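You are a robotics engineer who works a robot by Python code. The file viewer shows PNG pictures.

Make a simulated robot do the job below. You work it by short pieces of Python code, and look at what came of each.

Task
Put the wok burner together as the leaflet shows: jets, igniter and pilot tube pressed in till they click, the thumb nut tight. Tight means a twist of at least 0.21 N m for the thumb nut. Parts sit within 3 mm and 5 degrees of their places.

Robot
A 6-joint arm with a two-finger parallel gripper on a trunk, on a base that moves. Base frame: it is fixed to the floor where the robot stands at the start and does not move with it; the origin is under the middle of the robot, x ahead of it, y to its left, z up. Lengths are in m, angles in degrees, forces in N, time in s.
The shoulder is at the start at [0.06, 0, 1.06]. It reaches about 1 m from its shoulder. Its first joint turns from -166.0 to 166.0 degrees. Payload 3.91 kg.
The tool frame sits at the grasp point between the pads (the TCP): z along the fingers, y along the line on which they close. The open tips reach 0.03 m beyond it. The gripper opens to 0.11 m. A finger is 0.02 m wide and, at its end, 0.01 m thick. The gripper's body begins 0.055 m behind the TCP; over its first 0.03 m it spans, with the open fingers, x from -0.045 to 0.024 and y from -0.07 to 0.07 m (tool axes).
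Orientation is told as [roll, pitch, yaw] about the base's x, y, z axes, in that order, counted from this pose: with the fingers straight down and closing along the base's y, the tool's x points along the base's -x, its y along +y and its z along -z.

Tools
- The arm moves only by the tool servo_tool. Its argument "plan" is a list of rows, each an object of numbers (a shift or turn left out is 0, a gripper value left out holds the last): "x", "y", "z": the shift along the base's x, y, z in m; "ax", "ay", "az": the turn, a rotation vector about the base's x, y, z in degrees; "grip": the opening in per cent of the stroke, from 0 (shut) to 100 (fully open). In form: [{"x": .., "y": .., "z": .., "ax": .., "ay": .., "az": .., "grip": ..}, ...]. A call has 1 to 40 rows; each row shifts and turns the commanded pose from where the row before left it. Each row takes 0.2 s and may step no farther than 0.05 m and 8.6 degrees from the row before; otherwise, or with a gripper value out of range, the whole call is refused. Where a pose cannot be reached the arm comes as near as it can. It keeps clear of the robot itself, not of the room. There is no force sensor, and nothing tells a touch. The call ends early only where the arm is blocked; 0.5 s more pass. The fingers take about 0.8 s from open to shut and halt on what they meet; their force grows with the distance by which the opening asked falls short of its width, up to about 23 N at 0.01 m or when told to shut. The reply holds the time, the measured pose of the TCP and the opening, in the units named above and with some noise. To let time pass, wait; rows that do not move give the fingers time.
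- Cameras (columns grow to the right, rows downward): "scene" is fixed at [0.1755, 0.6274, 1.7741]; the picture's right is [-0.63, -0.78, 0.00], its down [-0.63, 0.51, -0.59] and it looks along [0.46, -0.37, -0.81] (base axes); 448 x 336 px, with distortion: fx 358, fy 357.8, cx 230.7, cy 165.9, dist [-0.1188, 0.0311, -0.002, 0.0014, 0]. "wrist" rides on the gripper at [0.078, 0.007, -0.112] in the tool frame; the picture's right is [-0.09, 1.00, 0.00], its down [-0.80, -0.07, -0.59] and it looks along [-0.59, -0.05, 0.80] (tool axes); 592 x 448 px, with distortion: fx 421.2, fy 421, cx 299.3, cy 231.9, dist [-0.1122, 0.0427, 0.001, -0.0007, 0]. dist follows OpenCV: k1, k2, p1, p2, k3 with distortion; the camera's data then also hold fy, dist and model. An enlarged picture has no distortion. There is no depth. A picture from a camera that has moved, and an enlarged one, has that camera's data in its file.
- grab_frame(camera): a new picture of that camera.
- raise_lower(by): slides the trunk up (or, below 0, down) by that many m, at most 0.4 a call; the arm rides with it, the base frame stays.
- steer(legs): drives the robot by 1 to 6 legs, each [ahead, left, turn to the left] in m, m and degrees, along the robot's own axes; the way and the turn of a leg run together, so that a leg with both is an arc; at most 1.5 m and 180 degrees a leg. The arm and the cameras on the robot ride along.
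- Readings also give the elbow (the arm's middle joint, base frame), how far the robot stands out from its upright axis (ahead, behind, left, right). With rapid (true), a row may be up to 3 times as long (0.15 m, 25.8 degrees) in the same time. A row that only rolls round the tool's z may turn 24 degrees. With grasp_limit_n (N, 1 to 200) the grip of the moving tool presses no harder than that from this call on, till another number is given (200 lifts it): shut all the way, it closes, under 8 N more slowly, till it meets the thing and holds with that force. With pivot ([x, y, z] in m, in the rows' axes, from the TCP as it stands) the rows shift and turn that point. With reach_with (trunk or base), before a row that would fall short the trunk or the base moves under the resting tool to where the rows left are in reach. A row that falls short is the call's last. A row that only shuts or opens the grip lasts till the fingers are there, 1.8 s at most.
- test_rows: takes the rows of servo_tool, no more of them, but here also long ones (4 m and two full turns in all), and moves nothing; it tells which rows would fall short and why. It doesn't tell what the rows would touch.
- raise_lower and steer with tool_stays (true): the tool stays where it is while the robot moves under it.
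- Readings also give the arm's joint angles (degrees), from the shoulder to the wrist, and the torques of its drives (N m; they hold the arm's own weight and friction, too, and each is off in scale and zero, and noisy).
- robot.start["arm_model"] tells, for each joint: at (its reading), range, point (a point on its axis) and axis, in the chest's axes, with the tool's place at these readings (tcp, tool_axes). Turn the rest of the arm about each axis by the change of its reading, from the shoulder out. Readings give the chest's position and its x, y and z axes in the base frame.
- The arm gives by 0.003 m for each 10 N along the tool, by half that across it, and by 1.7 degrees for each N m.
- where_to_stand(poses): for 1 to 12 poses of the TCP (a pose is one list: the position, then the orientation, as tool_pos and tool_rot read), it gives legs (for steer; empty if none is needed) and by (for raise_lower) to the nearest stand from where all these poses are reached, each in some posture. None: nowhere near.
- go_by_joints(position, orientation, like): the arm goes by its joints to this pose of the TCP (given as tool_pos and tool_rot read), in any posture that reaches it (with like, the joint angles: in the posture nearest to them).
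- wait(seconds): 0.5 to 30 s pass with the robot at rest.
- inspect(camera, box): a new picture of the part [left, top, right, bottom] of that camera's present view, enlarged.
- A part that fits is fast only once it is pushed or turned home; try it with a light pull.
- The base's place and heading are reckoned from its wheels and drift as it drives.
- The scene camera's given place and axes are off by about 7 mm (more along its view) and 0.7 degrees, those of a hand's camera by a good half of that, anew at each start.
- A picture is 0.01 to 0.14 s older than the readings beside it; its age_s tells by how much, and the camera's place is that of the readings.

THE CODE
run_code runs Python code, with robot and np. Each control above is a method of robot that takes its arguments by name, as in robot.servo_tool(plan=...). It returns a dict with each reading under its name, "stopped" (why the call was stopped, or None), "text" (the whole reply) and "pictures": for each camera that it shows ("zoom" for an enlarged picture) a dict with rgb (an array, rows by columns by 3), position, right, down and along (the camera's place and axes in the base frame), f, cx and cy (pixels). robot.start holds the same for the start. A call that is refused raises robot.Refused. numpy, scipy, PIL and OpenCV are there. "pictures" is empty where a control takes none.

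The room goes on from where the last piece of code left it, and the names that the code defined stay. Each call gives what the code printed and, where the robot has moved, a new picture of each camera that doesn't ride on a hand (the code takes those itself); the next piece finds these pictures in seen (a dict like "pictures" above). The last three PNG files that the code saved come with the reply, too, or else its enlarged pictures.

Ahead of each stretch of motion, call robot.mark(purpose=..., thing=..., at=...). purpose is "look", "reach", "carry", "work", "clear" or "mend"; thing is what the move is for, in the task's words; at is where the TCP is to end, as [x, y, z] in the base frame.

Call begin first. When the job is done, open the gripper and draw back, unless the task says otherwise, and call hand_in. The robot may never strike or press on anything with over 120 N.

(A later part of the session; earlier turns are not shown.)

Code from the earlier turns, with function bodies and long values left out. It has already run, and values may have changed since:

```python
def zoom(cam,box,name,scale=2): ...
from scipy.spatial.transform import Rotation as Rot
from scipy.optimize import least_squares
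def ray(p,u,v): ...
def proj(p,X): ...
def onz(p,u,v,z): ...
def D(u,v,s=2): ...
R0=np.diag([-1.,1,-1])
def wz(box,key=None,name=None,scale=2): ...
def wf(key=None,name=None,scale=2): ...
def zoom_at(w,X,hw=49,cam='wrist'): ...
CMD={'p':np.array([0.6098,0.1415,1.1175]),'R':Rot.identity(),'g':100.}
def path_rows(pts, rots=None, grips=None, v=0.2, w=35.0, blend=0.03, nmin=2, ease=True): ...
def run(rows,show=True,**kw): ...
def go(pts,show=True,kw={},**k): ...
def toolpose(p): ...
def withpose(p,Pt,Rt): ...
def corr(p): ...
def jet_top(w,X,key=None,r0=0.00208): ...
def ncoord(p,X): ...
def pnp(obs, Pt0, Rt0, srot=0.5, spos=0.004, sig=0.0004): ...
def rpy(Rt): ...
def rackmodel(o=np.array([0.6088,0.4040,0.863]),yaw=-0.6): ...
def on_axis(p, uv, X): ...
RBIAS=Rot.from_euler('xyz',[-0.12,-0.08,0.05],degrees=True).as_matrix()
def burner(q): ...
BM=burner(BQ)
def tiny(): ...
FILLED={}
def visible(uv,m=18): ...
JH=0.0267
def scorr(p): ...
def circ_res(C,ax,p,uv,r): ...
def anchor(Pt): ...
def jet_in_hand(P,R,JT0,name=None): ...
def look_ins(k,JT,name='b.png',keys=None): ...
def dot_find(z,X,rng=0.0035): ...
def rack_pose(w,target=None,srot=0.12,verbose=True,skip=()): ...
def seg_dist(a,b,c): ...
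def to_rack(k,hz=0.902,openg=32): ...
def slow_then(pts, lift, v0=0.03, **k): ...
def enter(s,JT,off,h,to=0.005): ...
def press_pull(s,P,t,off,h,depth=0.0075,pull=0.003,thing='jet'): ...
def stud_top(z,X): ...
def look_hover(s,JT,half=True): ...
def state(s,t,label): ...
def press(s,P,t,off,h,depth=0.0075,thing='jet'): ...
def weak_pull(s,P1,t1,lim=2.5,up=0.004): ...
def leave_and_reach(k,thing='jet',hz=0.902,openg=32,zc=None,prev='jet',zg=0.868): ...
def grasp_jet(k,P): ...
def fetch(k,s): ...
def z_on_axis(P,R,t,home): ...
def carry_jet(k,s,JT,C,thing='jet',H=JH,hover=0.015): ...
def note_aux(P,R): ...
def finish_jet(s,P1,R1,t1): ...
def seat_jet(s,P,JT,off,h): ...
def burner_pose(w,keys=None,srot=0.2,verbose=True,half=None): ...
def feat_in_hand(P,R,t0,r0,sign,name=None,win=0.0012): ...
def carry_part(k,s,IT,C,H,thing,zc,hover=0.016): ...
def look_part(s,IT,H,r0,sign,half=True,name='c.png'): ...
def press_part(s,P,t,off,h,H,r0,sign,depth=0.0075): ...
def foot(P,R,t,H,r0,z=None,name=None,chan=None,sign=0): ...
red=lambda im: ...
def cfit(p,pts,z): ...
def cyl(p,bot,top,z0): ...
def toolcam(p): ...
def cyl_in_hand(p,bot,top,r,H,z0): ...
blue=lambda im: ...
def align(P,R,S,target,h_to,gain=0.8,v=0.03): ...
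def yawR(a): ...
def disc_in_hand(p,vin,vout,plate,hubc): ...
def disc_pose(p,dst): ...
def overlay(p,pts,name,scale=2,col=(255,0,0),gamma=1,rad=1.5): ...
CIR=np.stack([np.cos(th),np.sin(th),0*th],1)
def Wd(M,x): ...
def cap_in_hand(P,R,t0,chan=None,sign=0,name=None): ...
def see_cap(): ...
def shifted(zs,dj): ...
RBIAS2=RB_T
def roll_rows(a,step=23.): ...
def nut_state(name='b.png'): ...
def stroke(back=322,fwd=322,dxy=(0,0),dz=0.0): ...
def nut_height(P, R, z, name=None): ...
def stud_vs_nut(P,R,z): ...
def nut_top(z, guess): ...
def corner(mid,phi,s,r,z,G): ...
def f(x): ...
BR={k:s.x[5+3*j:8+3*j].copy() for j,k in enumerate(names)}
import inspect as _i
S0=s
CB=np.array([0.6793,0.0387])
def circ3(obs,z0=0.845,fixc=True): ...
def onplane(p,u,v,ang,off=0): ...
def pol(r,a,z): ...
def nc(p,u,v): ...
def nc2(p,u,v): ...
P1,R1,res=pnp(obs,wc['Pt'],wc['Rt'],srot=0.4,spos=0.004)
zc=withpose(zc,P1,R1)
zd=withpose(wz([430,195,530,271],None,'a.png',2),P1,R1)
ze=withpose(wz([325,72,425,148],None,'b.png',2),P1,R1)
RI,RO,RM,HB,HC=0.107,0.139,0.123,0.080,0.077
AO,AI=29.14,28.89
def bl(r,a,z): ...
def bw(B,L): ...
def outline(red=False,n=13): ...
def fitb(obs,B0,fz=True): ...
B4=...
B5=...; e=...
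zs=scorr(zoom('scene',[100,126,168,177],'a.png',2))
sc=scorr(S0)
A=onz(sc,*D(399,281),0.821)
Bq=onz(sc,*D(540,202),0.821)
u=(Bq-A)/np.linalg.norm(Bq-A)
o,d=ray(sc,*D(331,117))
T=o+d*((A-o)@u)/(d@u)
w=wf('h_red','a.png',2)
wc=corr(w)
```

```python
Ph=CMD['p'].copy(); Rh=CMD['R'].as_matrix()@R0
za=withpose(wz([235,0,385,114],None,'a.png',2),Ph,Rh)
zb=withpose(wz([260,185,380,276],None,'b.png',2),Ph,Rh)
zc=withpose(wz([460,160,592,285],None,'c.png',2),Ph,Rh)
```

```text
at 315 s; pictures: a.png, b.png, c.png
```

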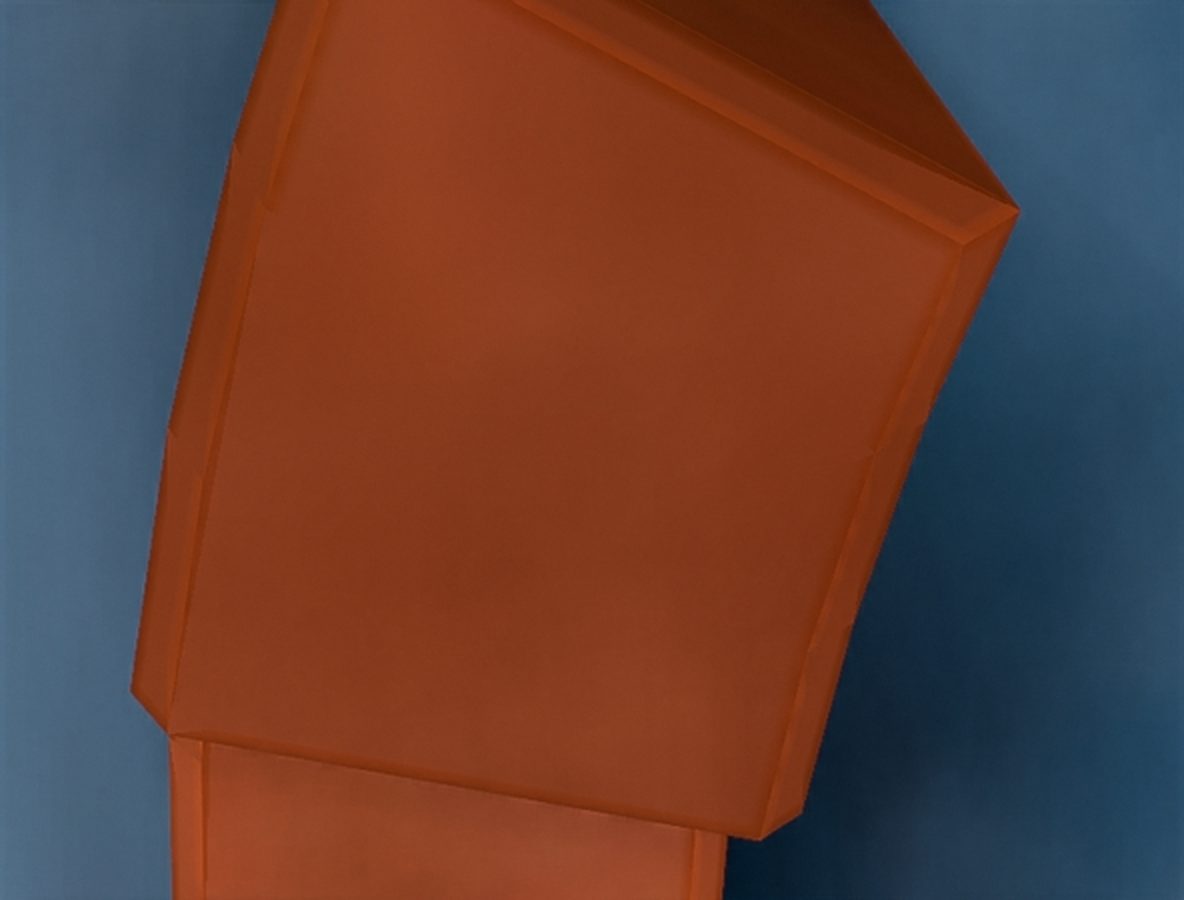

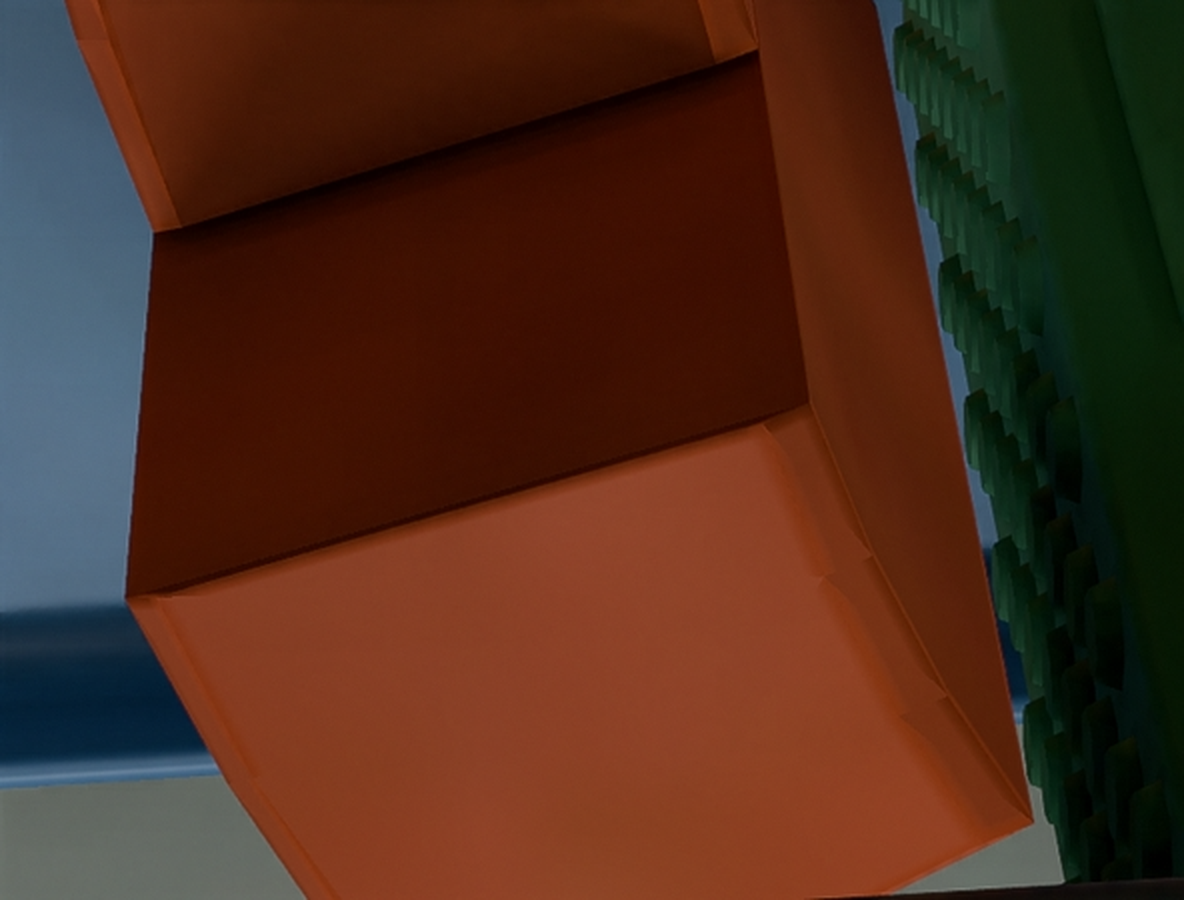

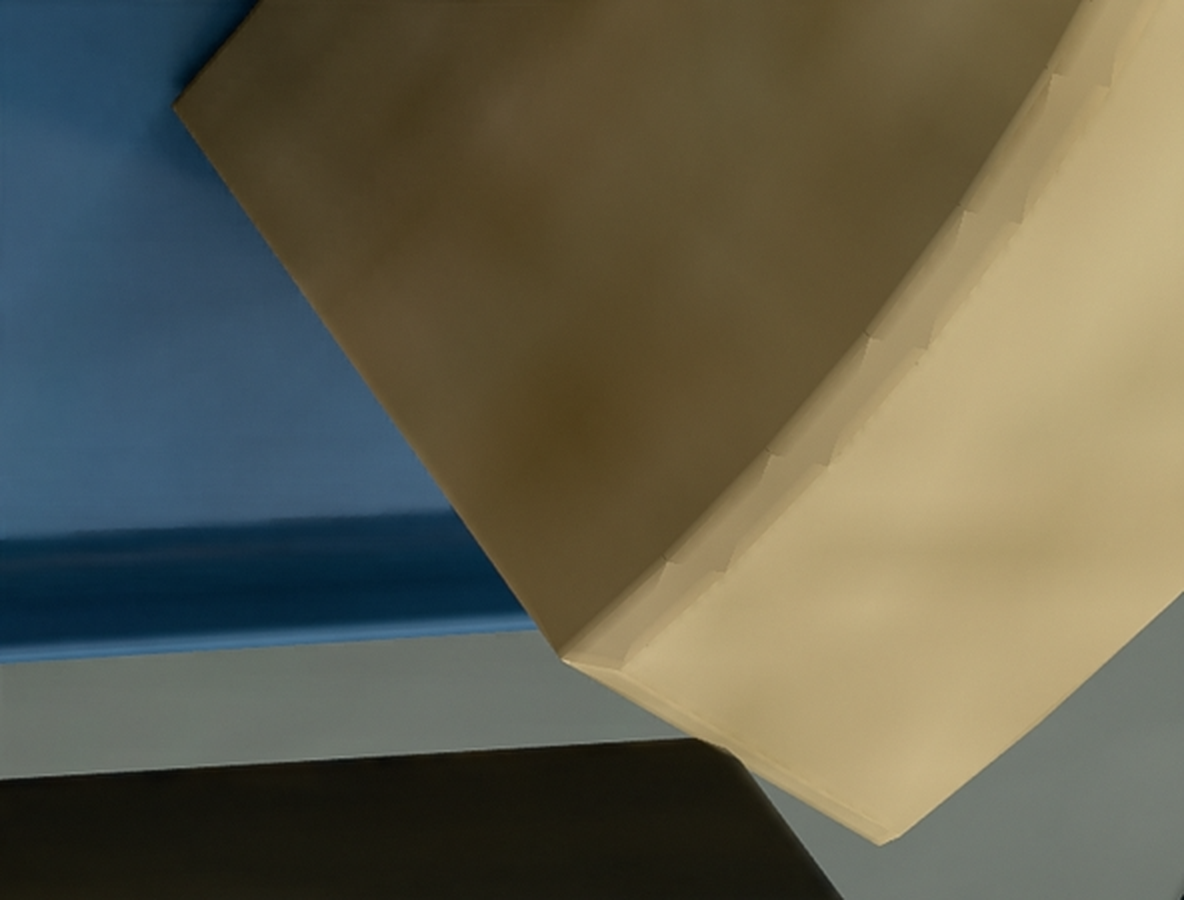

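```python
def f(q):
    B=[q[0],q[1],q[2]*1e3,q[3]]; NO,NI,hn=q[4]*1e3,q[5]*1e3,q[6]; hc=HC
    obs=[(za,1020,209,bl(RI,-AI,hc)),(za,131,691,bl(RO,-NO,hc)),(za,802,812,bl(RI,-NI,hc)),(zb,126,598,bl(RO,NO,hc)),(zb,809,403,bl(RI,NI,hc)),(zb,154,234,bl(RO,NO,hn)),(zb,759,49,bl(RI,NI,hn)),(zb,1034,821,bl(RI,AI,hc))]
    return np.concatenate([(proj(p,bw(B,L))[0]-D(u,v))/p['f']*1e3 for p,u,v,L in obs])
s=least_squares(f,[0.93,0.42,-0.0906,0.823,0.013,0.013,0.044],x_scale=1e-3); print(s.x*1e3,np.round(s.fun,1))
BRED=np.array([s.x[0],s.x[1],s.x[2]*1e3,s.x[3]]); NO,NI,HN=s.x[4]*1e3,s.x[5]*1e3,s.x[6]
B1,e=fitb([(zc,174,105,bl(RI,-AI,0)),(zc,562,659,bl(RI,-AI,HC)),(zc,880,846,bl(RO,-AO,HC))],BR['b1'],fz=False); print(B1,e,BR['b1'])
```

```text
[929.6157 420.8863 -90.5758 825.104   14.5977  14.4793  47.2959] [ 0.3  1.1 -1.1 -0.6  0.1 -0.  -0.8 -0.3  0.4 -0.5  0.1 -0.1  0.8  0.   0.5  0.2]
[ 0.9329  0.5593 83.5517  0.8226] [ 0.1 -0.2 -0.   0.2 -0.1 -0.1 -0. ] [ 0.9313  0.5589 83.626 ]
at 315 s; pictures: none, as the robot has not moved
```

```python
r=go([[0.9296,0.4209,0.915],[0.9296,0.4209,0.879]],v=0.1,blend=0.01)
r=run([{'grip':0}])
robot.mark(purpose='carry',thing='red brick',at=[0.800,0.017,0.891])
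r=go([CMD['p']+[0,0,0.018]],v=0.035)
w=wf('g_red','a.png',2)
za=wz([235,0,425,144],None,'b.png',2); zb=wz([230,150,400,280],None,'c.png',2)
```

```text
t 316.8 cmd [0.9296 0.4209 0.879 ] dev mm [ 0.6  2.8 -0.1] rot [0.1, 0.1, -0.5] open 0.0482 tq [0.1, -32.48, 0.72, -9.31, -0.9, -0.07, -0.05] chest z 1.0602 stop None
t 317.7 cmd [0.9296 0.4209 0.879 ] dev mm [ 1.4  3.3 -1.4] rot [0.1, 0.2, -0.5] open 0.0332 tq [1.44, -31.9, 0.73, -10.46, -1.21, -0.13, -0.06] chest z 1.0602 stop None
t 319.0 cmd [0.9296 0.4209 0.897 ] dev mm [ 0.5  3.8 -2.5] rot [0.0, 0.3, -0.5] open 0.0332 tq [0.49, -35.85, 0.61, -12.21, -1.16, 0.04, -0.09] chest z 1.0594 stop None
at 319 s; pictures: scene, a.png, b.png, c.png
```

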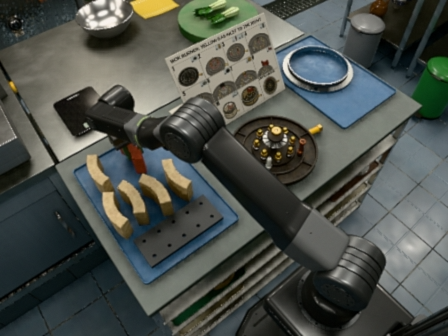

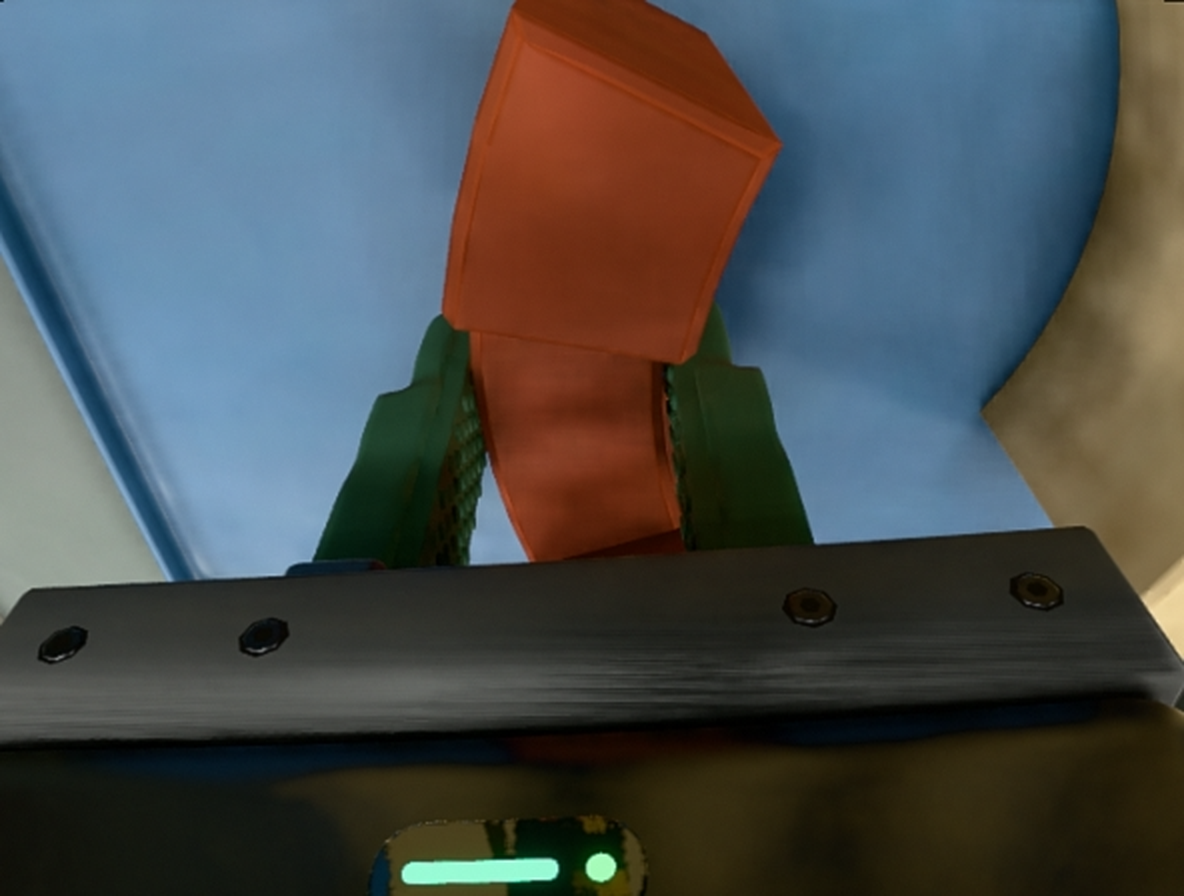

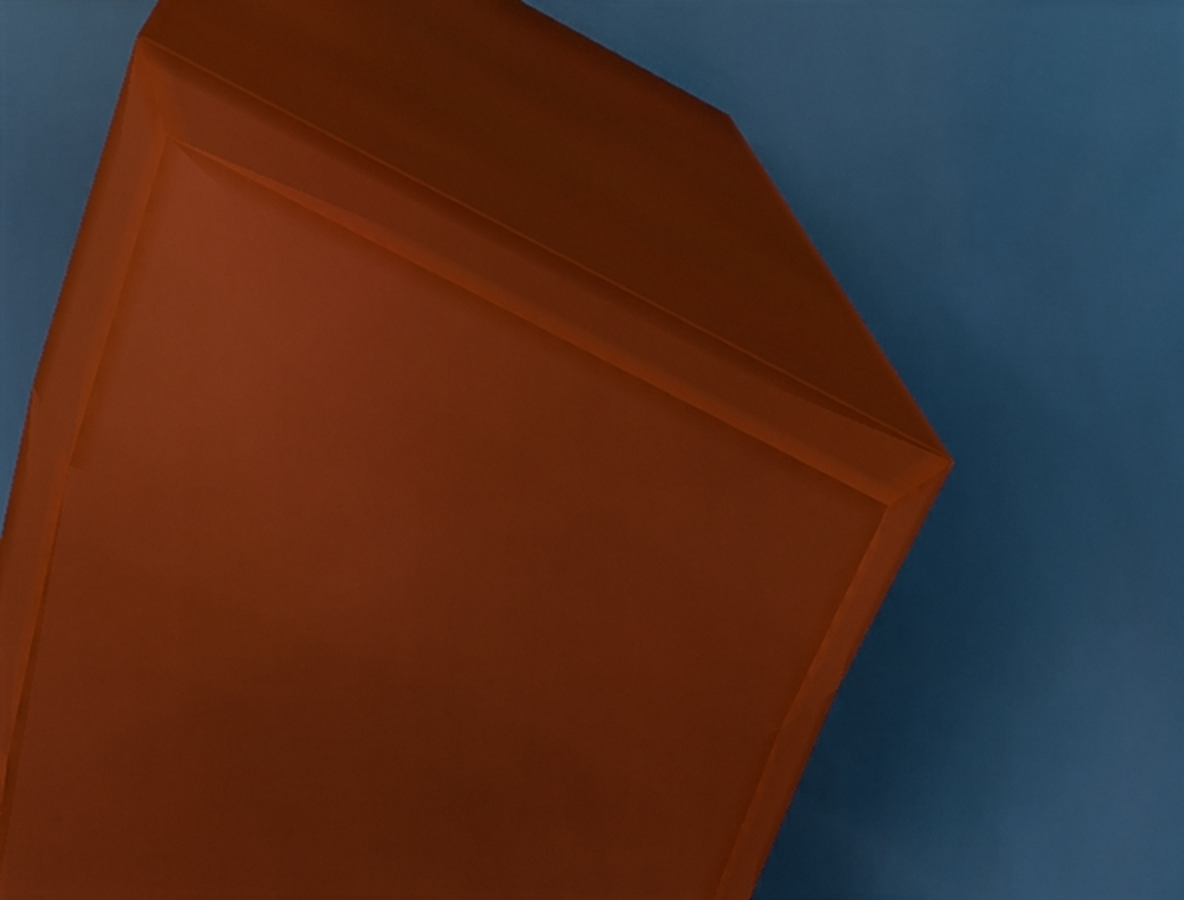

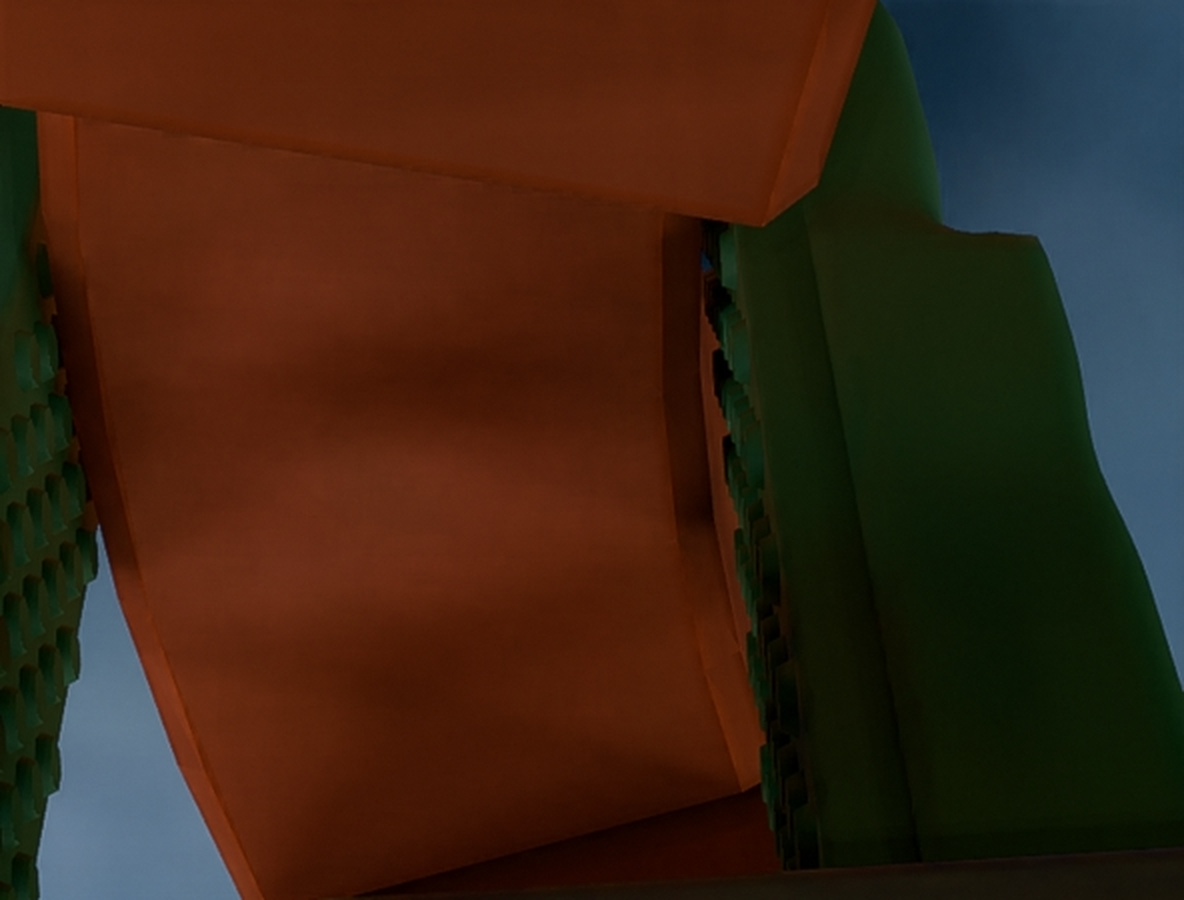

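```python
zc=wz([210,110,310,186],None,'a.png',2)
TA,TB,TC=toolcam(za),toolcam(zb),toolcam(zc)
def inhand(obs,side,zb0,prior=None):
    # side=-1: outward normal along -y tool (phi=-90 at yaw 0); returns origin (bottom, mid-arc) and axes in the tool frame
    Rn=R0.T@Rot.from_euler('z',side*90,degrees=True).as_matrix()
    def f(q):
        Rb=Rot.from_rotvec(q[3:]).as_matrix()@Rn
        out=np.concatenate([(proj(p,q[:3]+Rb@L)[0]-D(u,v))/p['f']*1e3 for p,u,v,L in obs])
        return np.r_[out,np.degrees(q[3:])*(0.3 if prior is None else prior)]
    s=least_squares(f,[0,0,zb0,0,0,0],x_scale=1e-3); q=s.x
    print('in hand mm',np.round(q[:3]*1e3,2),'rot',np.round(np.degrees(q[3:]),2),'res',np.round(s.fun[:-3],1))
    return q[:3],Rot.from_rotvec(q[3:]).as_matrix()@Rn
for hc in (0.077,0.078):
    obs=[(TA,140,36,bl(RO,-AO,hc)),(TA,953,463,bl(RI,-AI,hc)),(TA,728,113,bl(RI,-AI,0)),(TB,818,186,bl(RI,-AI/2,hc)),(TA,35,388,bl(RO,-AO*5/6,hc)),(TA,838,688,bl(RI,-AI*5/6,hc))]
    inhand(obs,-1,0.056)
```

```text
in hand mm [-0.32 -0.79 54.5 ] rot [0.24 0.07 0.07] res [-0.7  0.9  0.7  0.8 -0.1  0.3  0.3 -1.3 -0.4 -1.3  0.4  0.5]
in hand mm [-0.48 -0.66 55.46] rot [ 0.15 -0.05  0.05] res [-0.7  0.9  0.6  0.8 -0.1  0.2  0.3 -1.2 -0.4 -1.3  0.4  0.5]
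at 319 s; pictures: a.png
```

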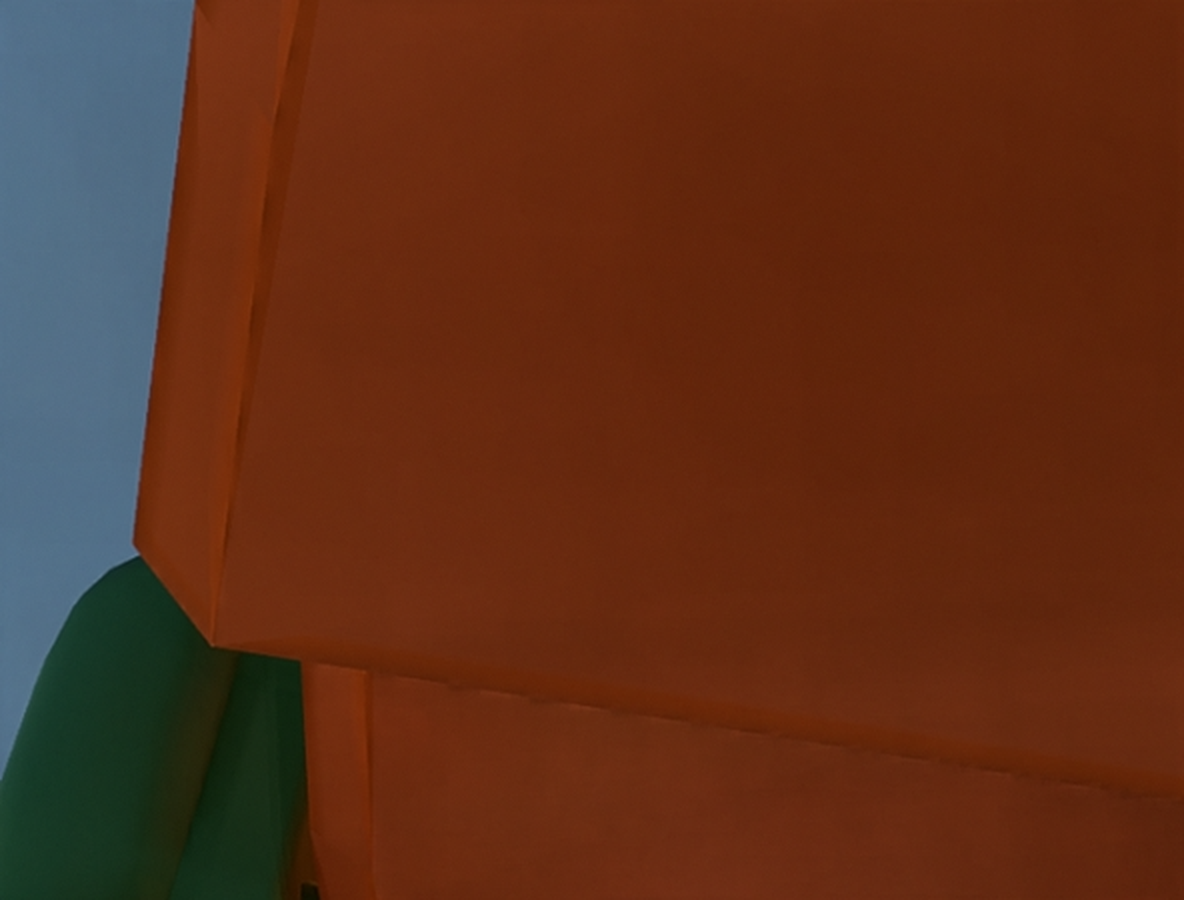

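```python
HC=0.0777
obs=[(TA,140,36,bl(RO,-AO,HC)),(TA,953,463,bl(RI,-AI,HC)),(TA,728,113,bl(RI,-AI,0)),(TB,818,186,bl(RI,-AI/2,HC)),(TA,35,388,bl(RO,-AO*5/6,HC)),(TA,838,688,bl(RI,-AI*5/6,HC)),(TC,133,543,bl(RO,-AO/2,HC))]
tb,Rb=inhand(obs,-1,0.056)
ZF=0.835
def place_pose(th,tb,Rb,h,dr=0.0004):
    # tool pose that puts the held brick h above its pocket floor
    Rt=Rot.from_euler('z',th,degrees=True).as_matrix()@Rb.T
    return pol(RM+dr,th,ZF+h)-Rt@tb,Rt
TH=-10.05
Pp,Rp=place_pose(TH,tb,Rb,0.024); print(Pp,rpy(Rp))
yaw=rpy(Rp)[2]
rows=path_rows([[0.922,0.41,0.985],[0.82,0.26,0.995],[Pp[0],Pp[1]+0.004,0.985],Pp],rots=[yawR(3),yawR(38),yawR(yaw),None],v=0.2,w=38,blend=[0.04,0.08,0.04])
print(len(rows),robot.test_rows(plan=rows)['text'])
r=run(rows)
w=wf('p_red','a.png',2)
```

```text
in hand mm [-0.45 -0.7  55.08] rot [ 0.2  -0.02  0.02] res [-1.   1.   0.8  0.8 -0.3  0.3  0.5 -1.  -0.6 -1.1  0.6  0.6  0.1 -0.7]
[0.8002 0.0168 0.9141] [ 0.1982  0.0239 79.9741]
17 every row is in reach
t 323.5 cmd [0.8002 0.0168 0.9141] dev mm [-0.2  2.8 -0.8] rot [-0.1, 0.0, 79.9] open 0.0332 tq [0.54, -31.27, 0.7, -10.82, -1.11, 0.05, -0.07] chest z 1.0593 stop None
at 324 s; pictures: scene, a.png
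```

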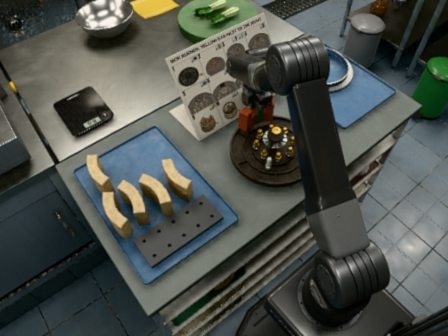

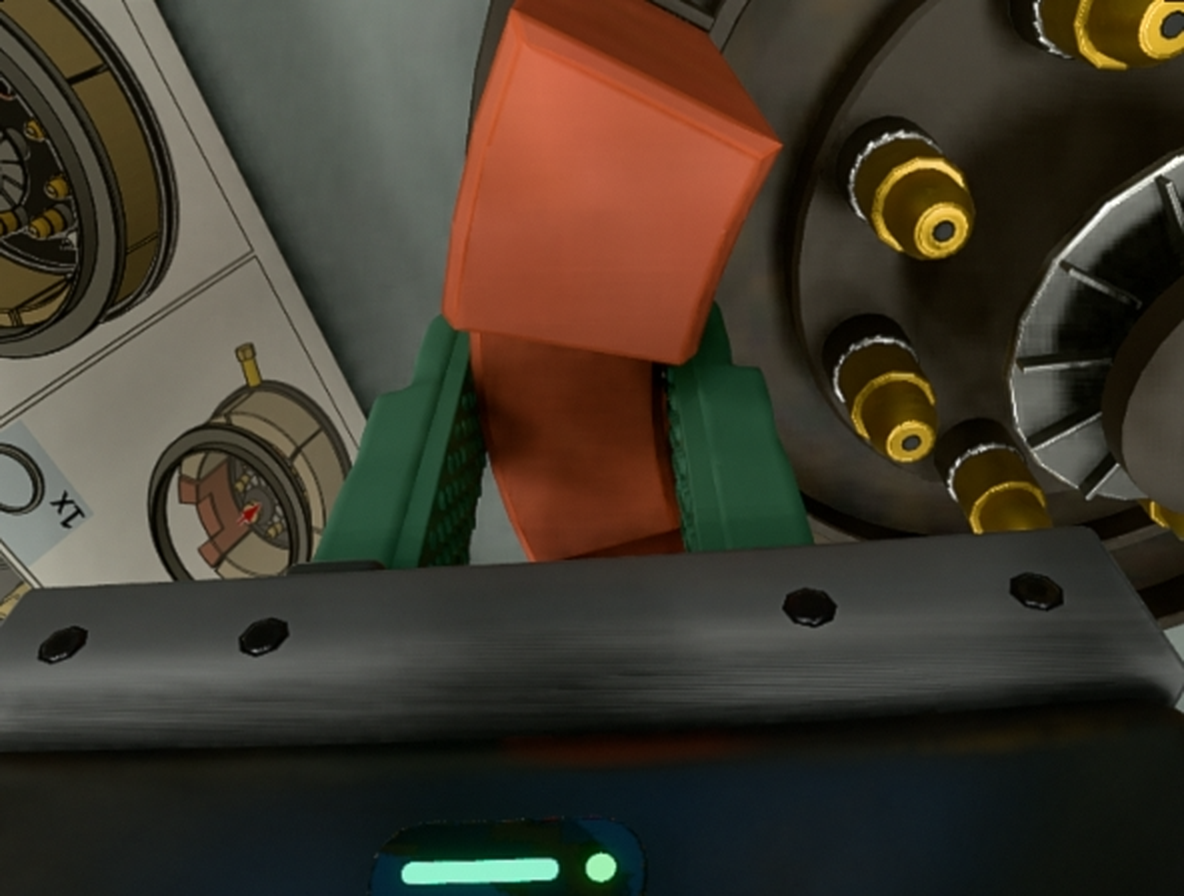

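```python
print({k:np.round(v,4) for k,v in BM.items()},FILLED)
def jet_obs(w,Pg=None,Rg=None,hide=lambda uv:False,mg=7):
    Pg=CMD['p'] if Pg is None else Pg; Rg=CMD['R'].as_matrix()@R0 if Rg is None else Rg
    wc=withpose(w,Pg,Rg); obs=[]; used=[]
    for k in 'abcdefgh':
        X=BM[k]+[0,0,JH] if FILLED.get(k) is None else FILLED[k]
        uv=proj(wc,X)[0]
        if not(mg<uv[0]<592-mg and mg<uv[1]<285-uv[0]*0.045-mg) or hide(uv): continue
        z=withpose(zoom_at(wc,X),Pg,Rg)
        try: C,ok=dot_find(z,X)
        except Exception: ok=False
        if ok: obs.append((X,ncoord(z,C))); used.append((k,np.round((C-X)[:2]*1e3,1).tolist()))
    print(used); return obs
obs=jet_obs(w,mg=4)
Pg,Rg=CMD['p'].copy(),CMD['R'].as_matrix()@R0
P,R,res=pnp(obs,Pg,Rg,srot=0.25,spos=0.002); print(np.round((P-Pg)*1e3,2),rpy(R),np.round(res*1e3,1))
def report(P,R,tb,Rb,th):
    O=P+R@tb; Rw=R@Rb; Q=Rot.from_euler('z',th,degrees=True).as_matrix()
    e=Q.T@(O-pol(RM,th,ZF)); rv=np.degrees(Rot.from_matrix(Q.T@Rw).as_rotvec())
    print('radial,tangent,height mm',np.round(e*1e3,2),'rot(r,t,z)',np.round(rv,2))
    for s in (-1,1):
        for rr,aa in ((RI,AI),(RO,AO)):
            X=O+Rw@bl(rr,s*aa,0); v=X[:2]-CB; a=np.radians(th+s*30); gap=-s*(v@[-np.sin(a),np.cos(a)])-0.0015
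            print('  end',s,'r %.1f rib gap %.2f h %.1f'%(np.linalg.norm(v)*1e3,gap*1e3,(X[2]-ZF)*1e3),end=';')
    print(); return e,rv
report(P,R,tb,Rb,TH)
za=withpose(wz([300,0,400,76],None,'a.png',2),P,R)
def pocket_pts(th):
    L=[pol(r,a,z) for r,z in ((0.1055,0.844),(0.1405,0.848),(0.1473,0.848),(0.1006,0.844)) for a in np.arange(th-45,th+45.1,1.5)]
    for s in (-1,1):
        a=th+s*30; n=np.array([-np.sin(np.radians(a)),np.cos(np.radians(a)),0])
        L+=[pol(r,a,0.844)+n*o for r in np.arange(0.1055,0.141,0.0025) for o in (-0.0012,0.0012)]
    return np.array(L)
overlay(za,pocket_pts(TH),'a.png',2,col=(0,255,0),gamma=0.6)
zs=shifted(scorr(zoom('scene',[228,96,284,138],'b.png',2)),[1.6,-0.7])
overlay(zs,np.r_[pocket_pts(TH),(P+R@tb)+outline()@(R@Rb).T],'b.png',2,col=(0,255,0),gamma=0.7,rad=1)
```

```text
{'g': array([0.7376, 0.0516, 0.86  ]), 'h': array([0.7113, 0.0893, 0.86  ]), 'a': array([0.6661, 0.0973, 0.86  ]), 'b': array([0.6284, 0.071 , 0.86  ]), 'c': array([0.6204, 0.0258, 0.86  ]), 'd': array([ 0.6467, -0.0119,  0.86  ]), 'e': array([ 0.6919, -0.0199,  0.86  ]), 'f': array([0.7296, 0.0064, 0.86  ]), 'ign': array([0.6285, 0.1109, 0.86  ]), 'pil': array([ 0.6069, -0.0118,  0.86  ])} {'a': array([0.6665, 0.0973, 0.8867]), 'h': array([0.7117, 0.0893, 0.8867]), 'g': array([0.738 , 0.0516, 0.8867]), 'f': array([0.73  , 0.0064, 0.8867]), 'e': array([ 0.6923, -0.0199,  0.8867]), 'd': array([ 0.6471, -0.0119,  0.8867]), 'c': array([0.6208, 0.0258, 0.8867]), 'b': array([0.6288, 0.071 , 0.8867]), 'ign': None, 'pil': None}
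[('f', [-0.1, 2.6]), ('g', [-0.1, 3.1])]
[-0.3  -2.1  -1.25] [-0.0195  0.0533 79.9138] [ 0.  0. -0. -0.]
radial,tangent,height mm [ 0.68 -2.15 22.75] rot(r,t,z) [-0.03 -0.22 -0.06]
  end -1 r 108.6 rib gap -0.95 h 22.7;  end -1 r 140.6 rib gap -0.97 h 22.8;  end 1 r 106.6 rib gap 2.77 h 22.6;  end 1 r 138.6 rib gap 2.82 h 22.7;
at 324 s; pictures: a.png, b.png
```

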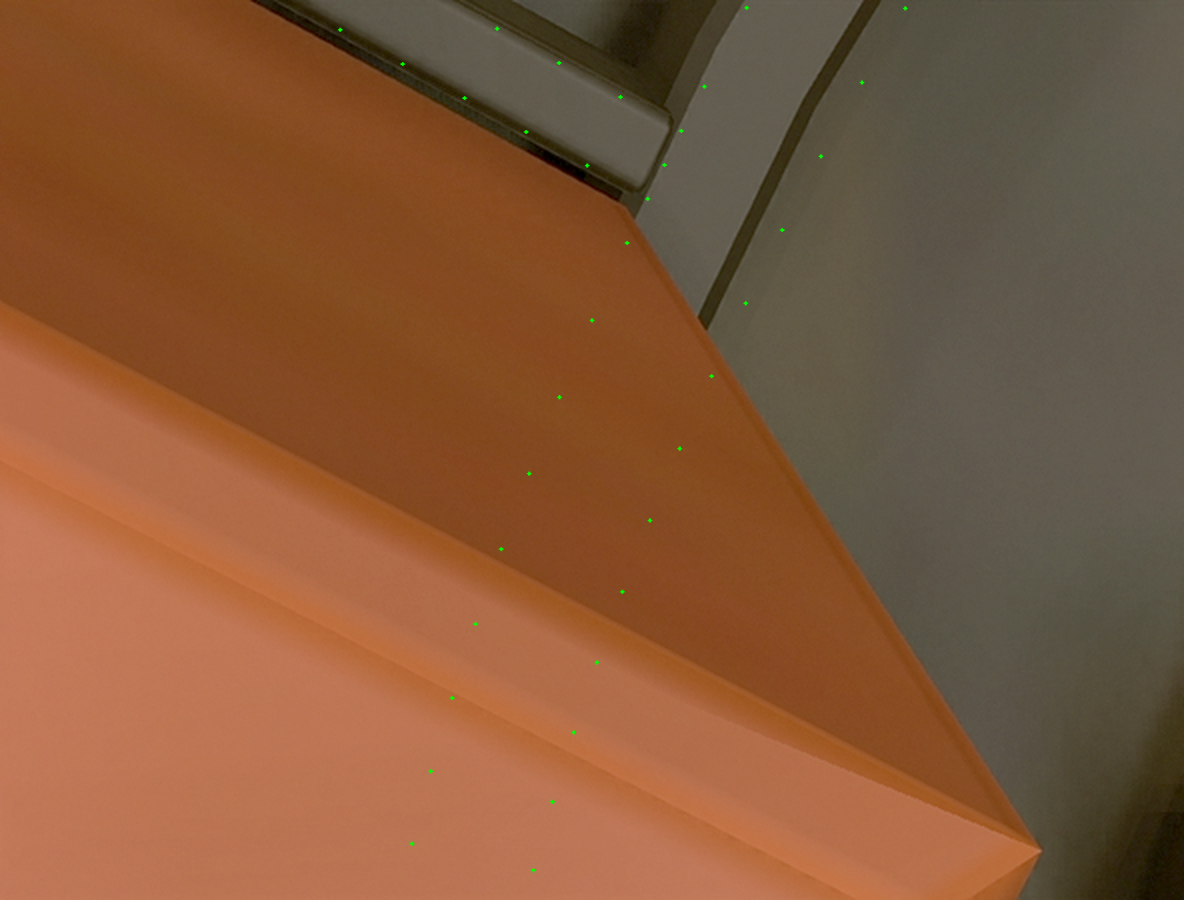

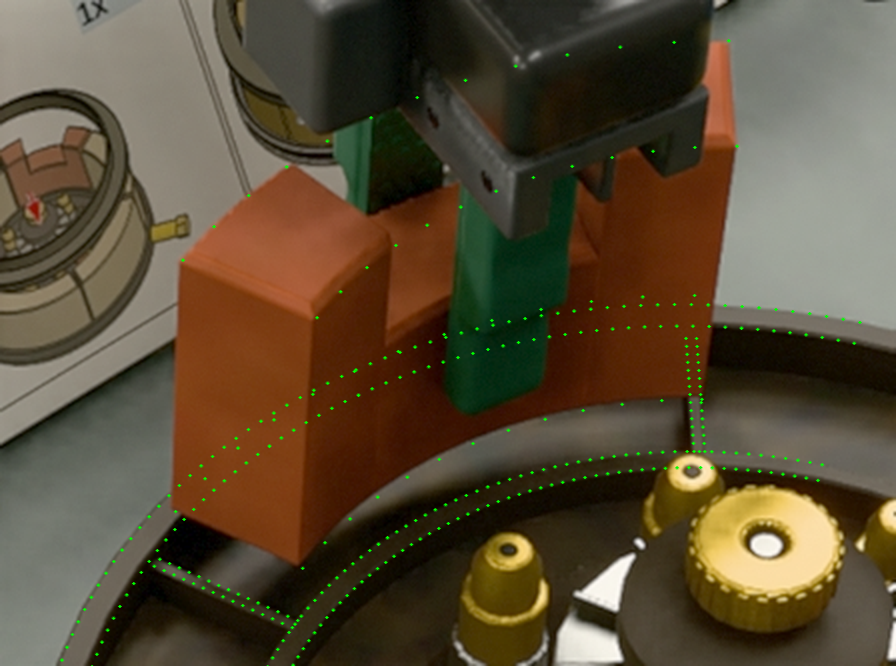

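```python
zb=withpose(wz([532,0,592,45],None,'a.png',1.5),P,R)
overlay(zb,FILLED['e']+CIR*0.0021 if CIR.shape[1]==3 else [FILLED['e']],'a.png',2,col=(0,255,0),rad=1)
zc=withpose(wz([215,0,315,76],None,'b.png',2),P,R)
overlay(zc,pocket_pts(TH),'b.png',2,col=(0,255,0),gamma=0.6)
```

```text
at 324 s; pictures: a.png, b.png
```

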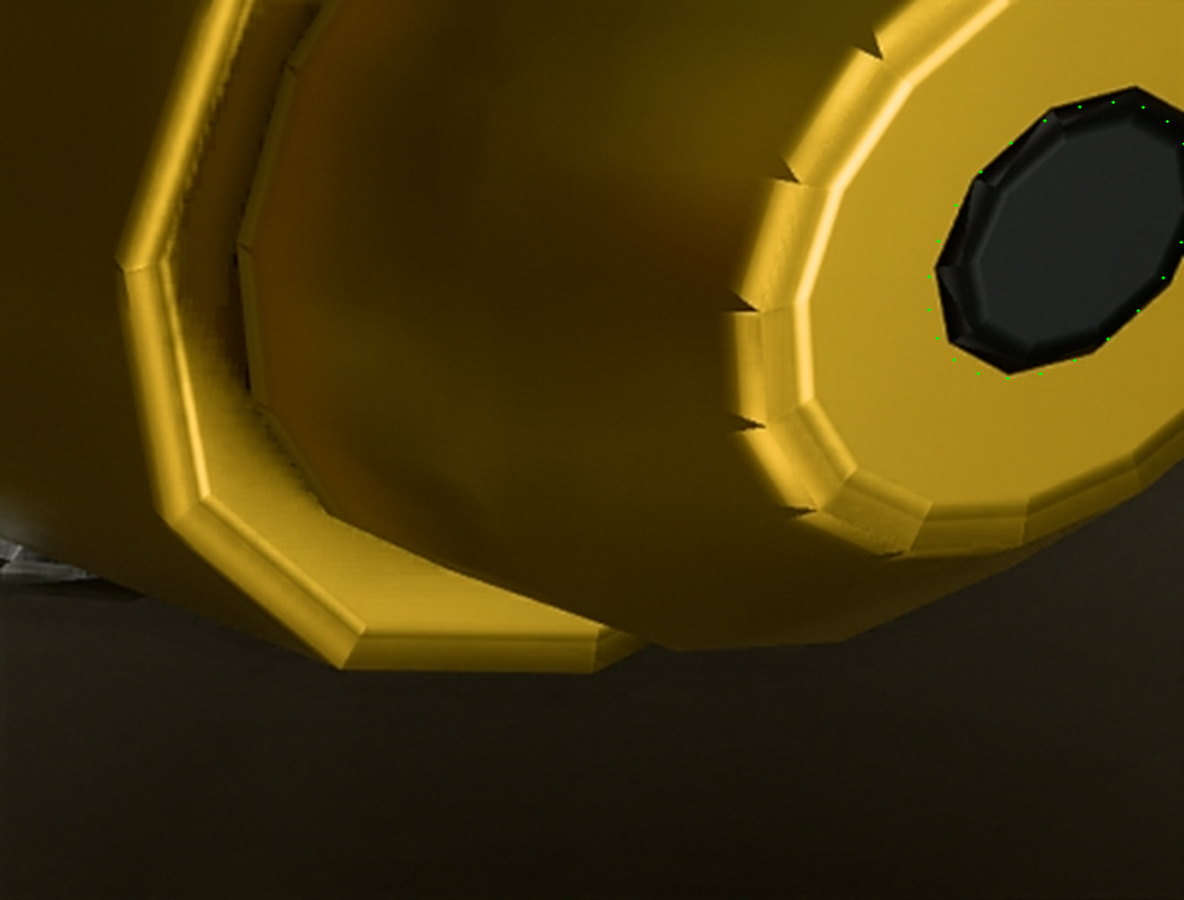

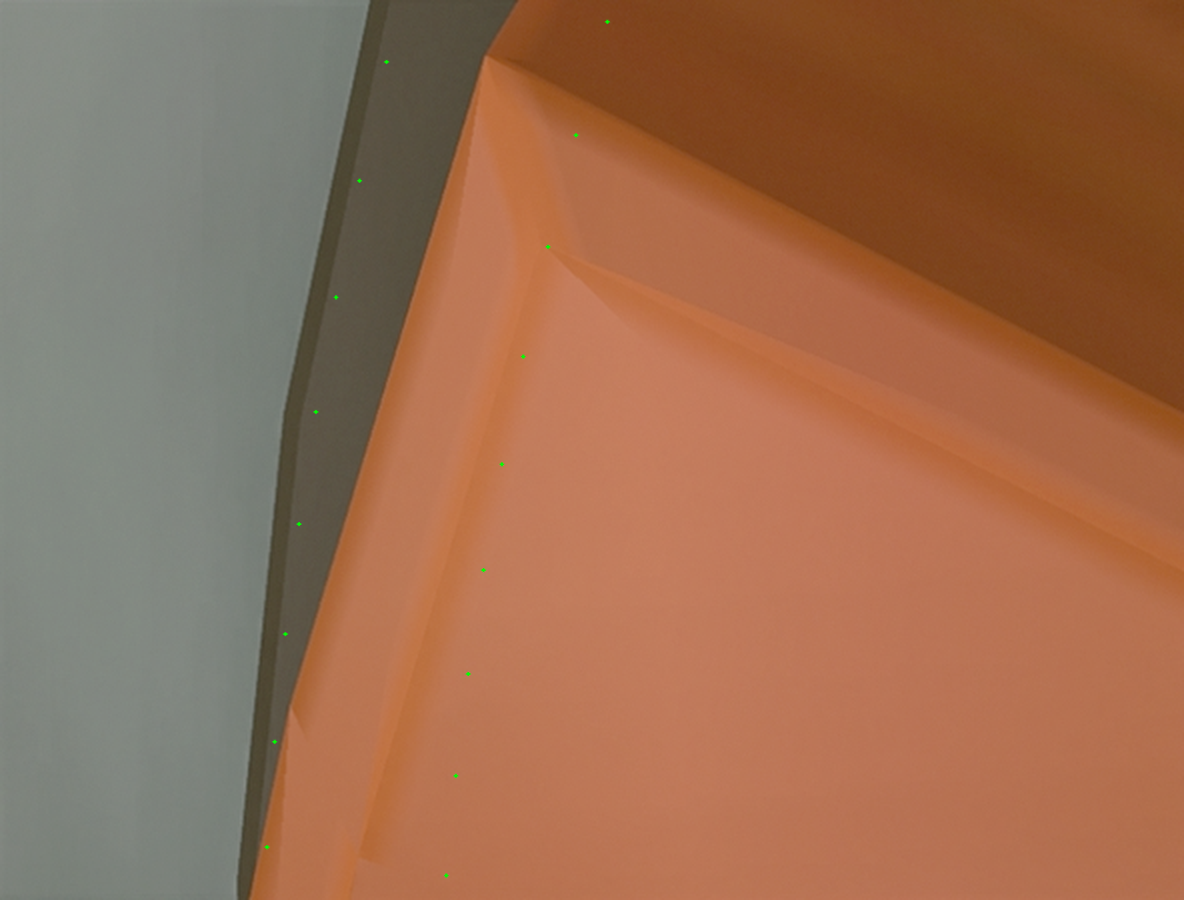

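```python
obs2=obs+[(FILLED['e'],nc2(zb,1066,231)),(pol(0.1052,TH-30,0.844),nc2(za,655,152)),(pol(0.1474,TH-22.5,0.848),nc2(zc,300,415))]
P,R,res=pnp(obs2,Pg,Rg,srot=0.25,spos=0.002); print(np.round((P-Pg)*1e3,2),rpy(R),np.round(res*1e3,1))
e,rv=report(P,R,tb,Rb,TH)
def nudge(P,R,tb,Rb,th,h,dr=0.0004,gain=0.85,v=0.03,yawfix=True):
    O=P+R@tb; T=pol(RM+dr,th,ZF+h); d=T-O; d[:2]*=gain
    Q=Rot.from_euler('z',th,degrees=True).as_matrix(); rv=np.degrees(Rot.from_matrix(Q.T@R@Rb).as_rotvec())
    anchor(P); p=CMD['p'].copy()
    Rn=yawR(-rv[2])*CMD['R'] if (yawfix and abs(rv[2])>0.25) else None
    return run(path_rows([p+[d[0],d[1],d[2]*0.4],p+d],rots=[Rn,None],v=v,blend=0.002))
r=nudge(P,R,tb,Rb,TH,0.0155)
w=wf('p_red2'); obs=jet_obs(w,mg=4)
Pg,Rg=CMD['p'].copy(),R.copy()
P,R,res=pnp(obs,Pg,Rg,srot=0.15,spos=0.002); print(np.round((P-Pg)*1e3,2),rpy(R),np.round(res*1e3,1))
e,rv=report(P,R,tb,Rb,TH)
za=withpose(wz([300,0,400,76],None,'a.png',2),P,R)
overlay(za,pocket_pts(TH),'a.png',2,col=(0,255,0),gamma=0.6)
```

```text
[-0.28 -2.9  -3.  ] [ 0.913  -0.9757 79.4913] [ -0.2   1.8   0.   -0.1   0.1  -0.4  -2.9   2.    2.1 -49.2]
radial,tangent,height mm [-0.05 -1.94 21.01] rot(r,t,z) [ 1.    0.71 -0.48]
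  end -1 r 107.4 rib gap -1.13 h 20.5;  end -1 r 139.4 rib gap -1.38 h 19.8;  end 1 r 106.5 rib gap 2.25 h 22.3;  end 1 r 138.5 rib gap 2.53 h 22.2;
t 324.4 cmd [0.8006 0.0155 0.9056] dev mm [1.9 5.5 1.5] rot [0.0, -0.1, 80.4] open 0.0335 tq [1.06, -31.38, 0.63, -10.63, -1.07, -0.06, -0.19] chest z 1.0593 stop None
[('f', [0.1, -1.4]), ('g', [0.0, -2.0])]
[ 0.09  0.5  -0.87] [ 0.9084 -1.0359 79.9135] [-0.2 -0.   0.2  0. ]
radial,tangent,height mm [ 0.33  0.27 14.63] rot(r,t,z) [ 1.06  0.71 -0.05]
  end -1 r 107.1 rib gap 0.98 h 14.0;  end -1 r 139.1 rib gap 0.97 h 13.4;  end 1 r 107.5 rib gap 0.52 h 15.9;  end 1 r 139.5 rib gap 0.56 h 15.9;
at 324 s; pictures: scene, a.png
```

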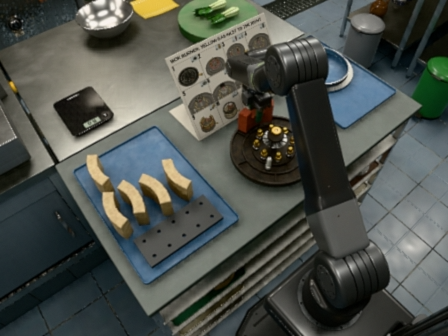

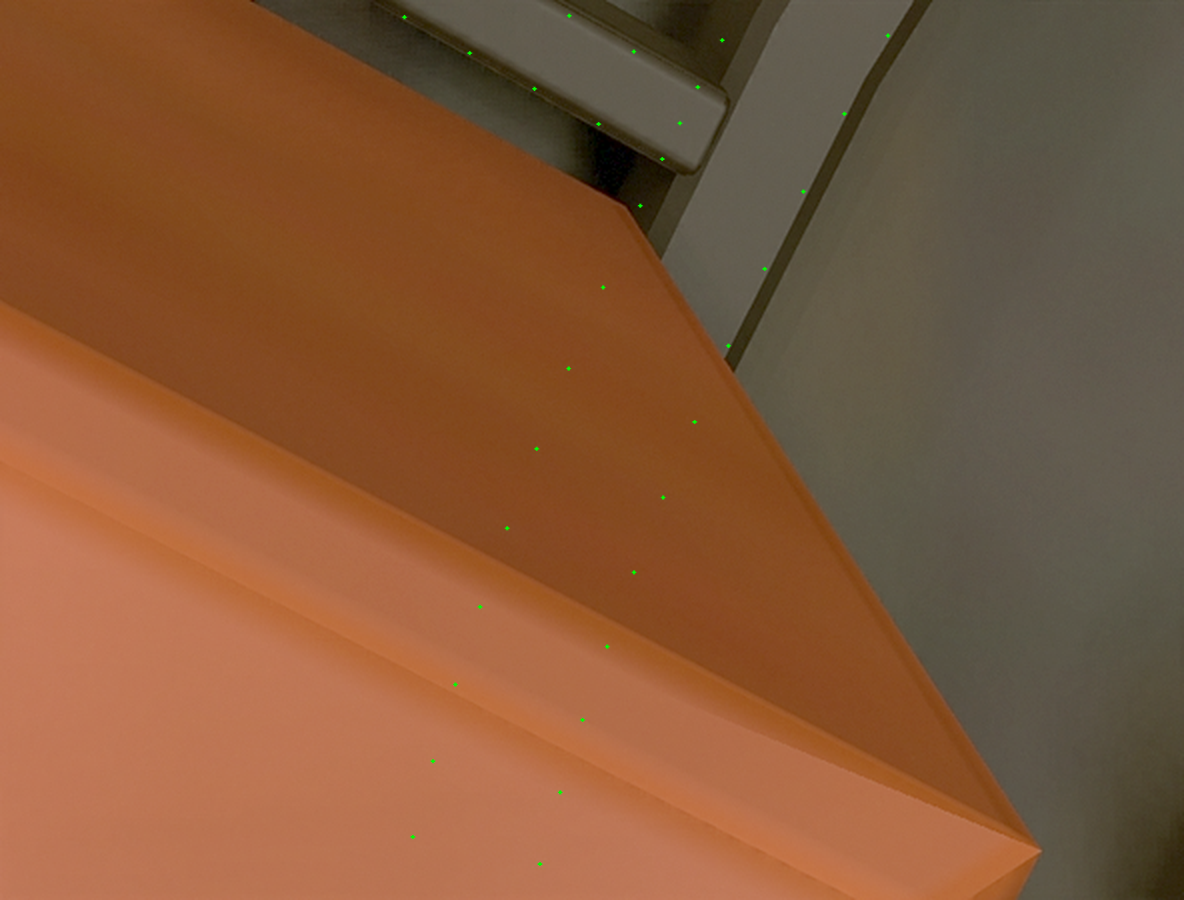

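```python
zc=withpose(wz([215,0,315,76],None,'b.png',2),P,R)
zb=withpose(wz([532,0,592,45],None,'c.png',1),P,R)
Rg=CMD['R'].as_matrix()@R0
obs2=obs+[(pol(0.1052,TH-30,0.844),nc2(za,711,136))]
P,R,res=pnp(obs2,Pg,Rg,srot=0.25,spos=0.002); print(np.round((P-Pg)*1e3,2),rpy(R),np.round(res*1e3,1))
e,rv=report(P,R,tb,Rb,TH)
overlay(withpose(za,P,R),pocket_pts(TH),'a.png',2,col=(0,255,0),gamma=0.6)
overlay(withpose(zc,P,R),pocket_pts(TH),'b.png',2,col=(0,255,0),gamma=0.6)
zs=shifted(scorr(zoom('scene',[228,96,284,138],'c.png',2)),[1.6,-0.7])
overlay(zs,np.r_[pocket_pts(TH),(P+R@tb)+outline()@(R@Rb).T],'c.png',2,col=(0,255,0),gamma=0.7,rad=1)
```

```text
[0.2  0.68 0.57] [ 0.2666 -0.4601 80.2352] [-0.1 -0.2 -0.   0.2  0.1  0. ]
radial,tangent,height mm [ 1.02 -0.08 16.06] rot(r,t,z) [0.48 0.07 0.26]
  end -1 r 108.2 rib gap 1.01 h 15.7;  end -1 r 140.2 rib gap 1.17 h 15.5;  end 1 r 107.6 rib gap 1.15 h 16.5;  end 1 r 139.6 rib gap 1.02 h 16.6;
at 324 s; pictures: a.png, b.png, c.png
```

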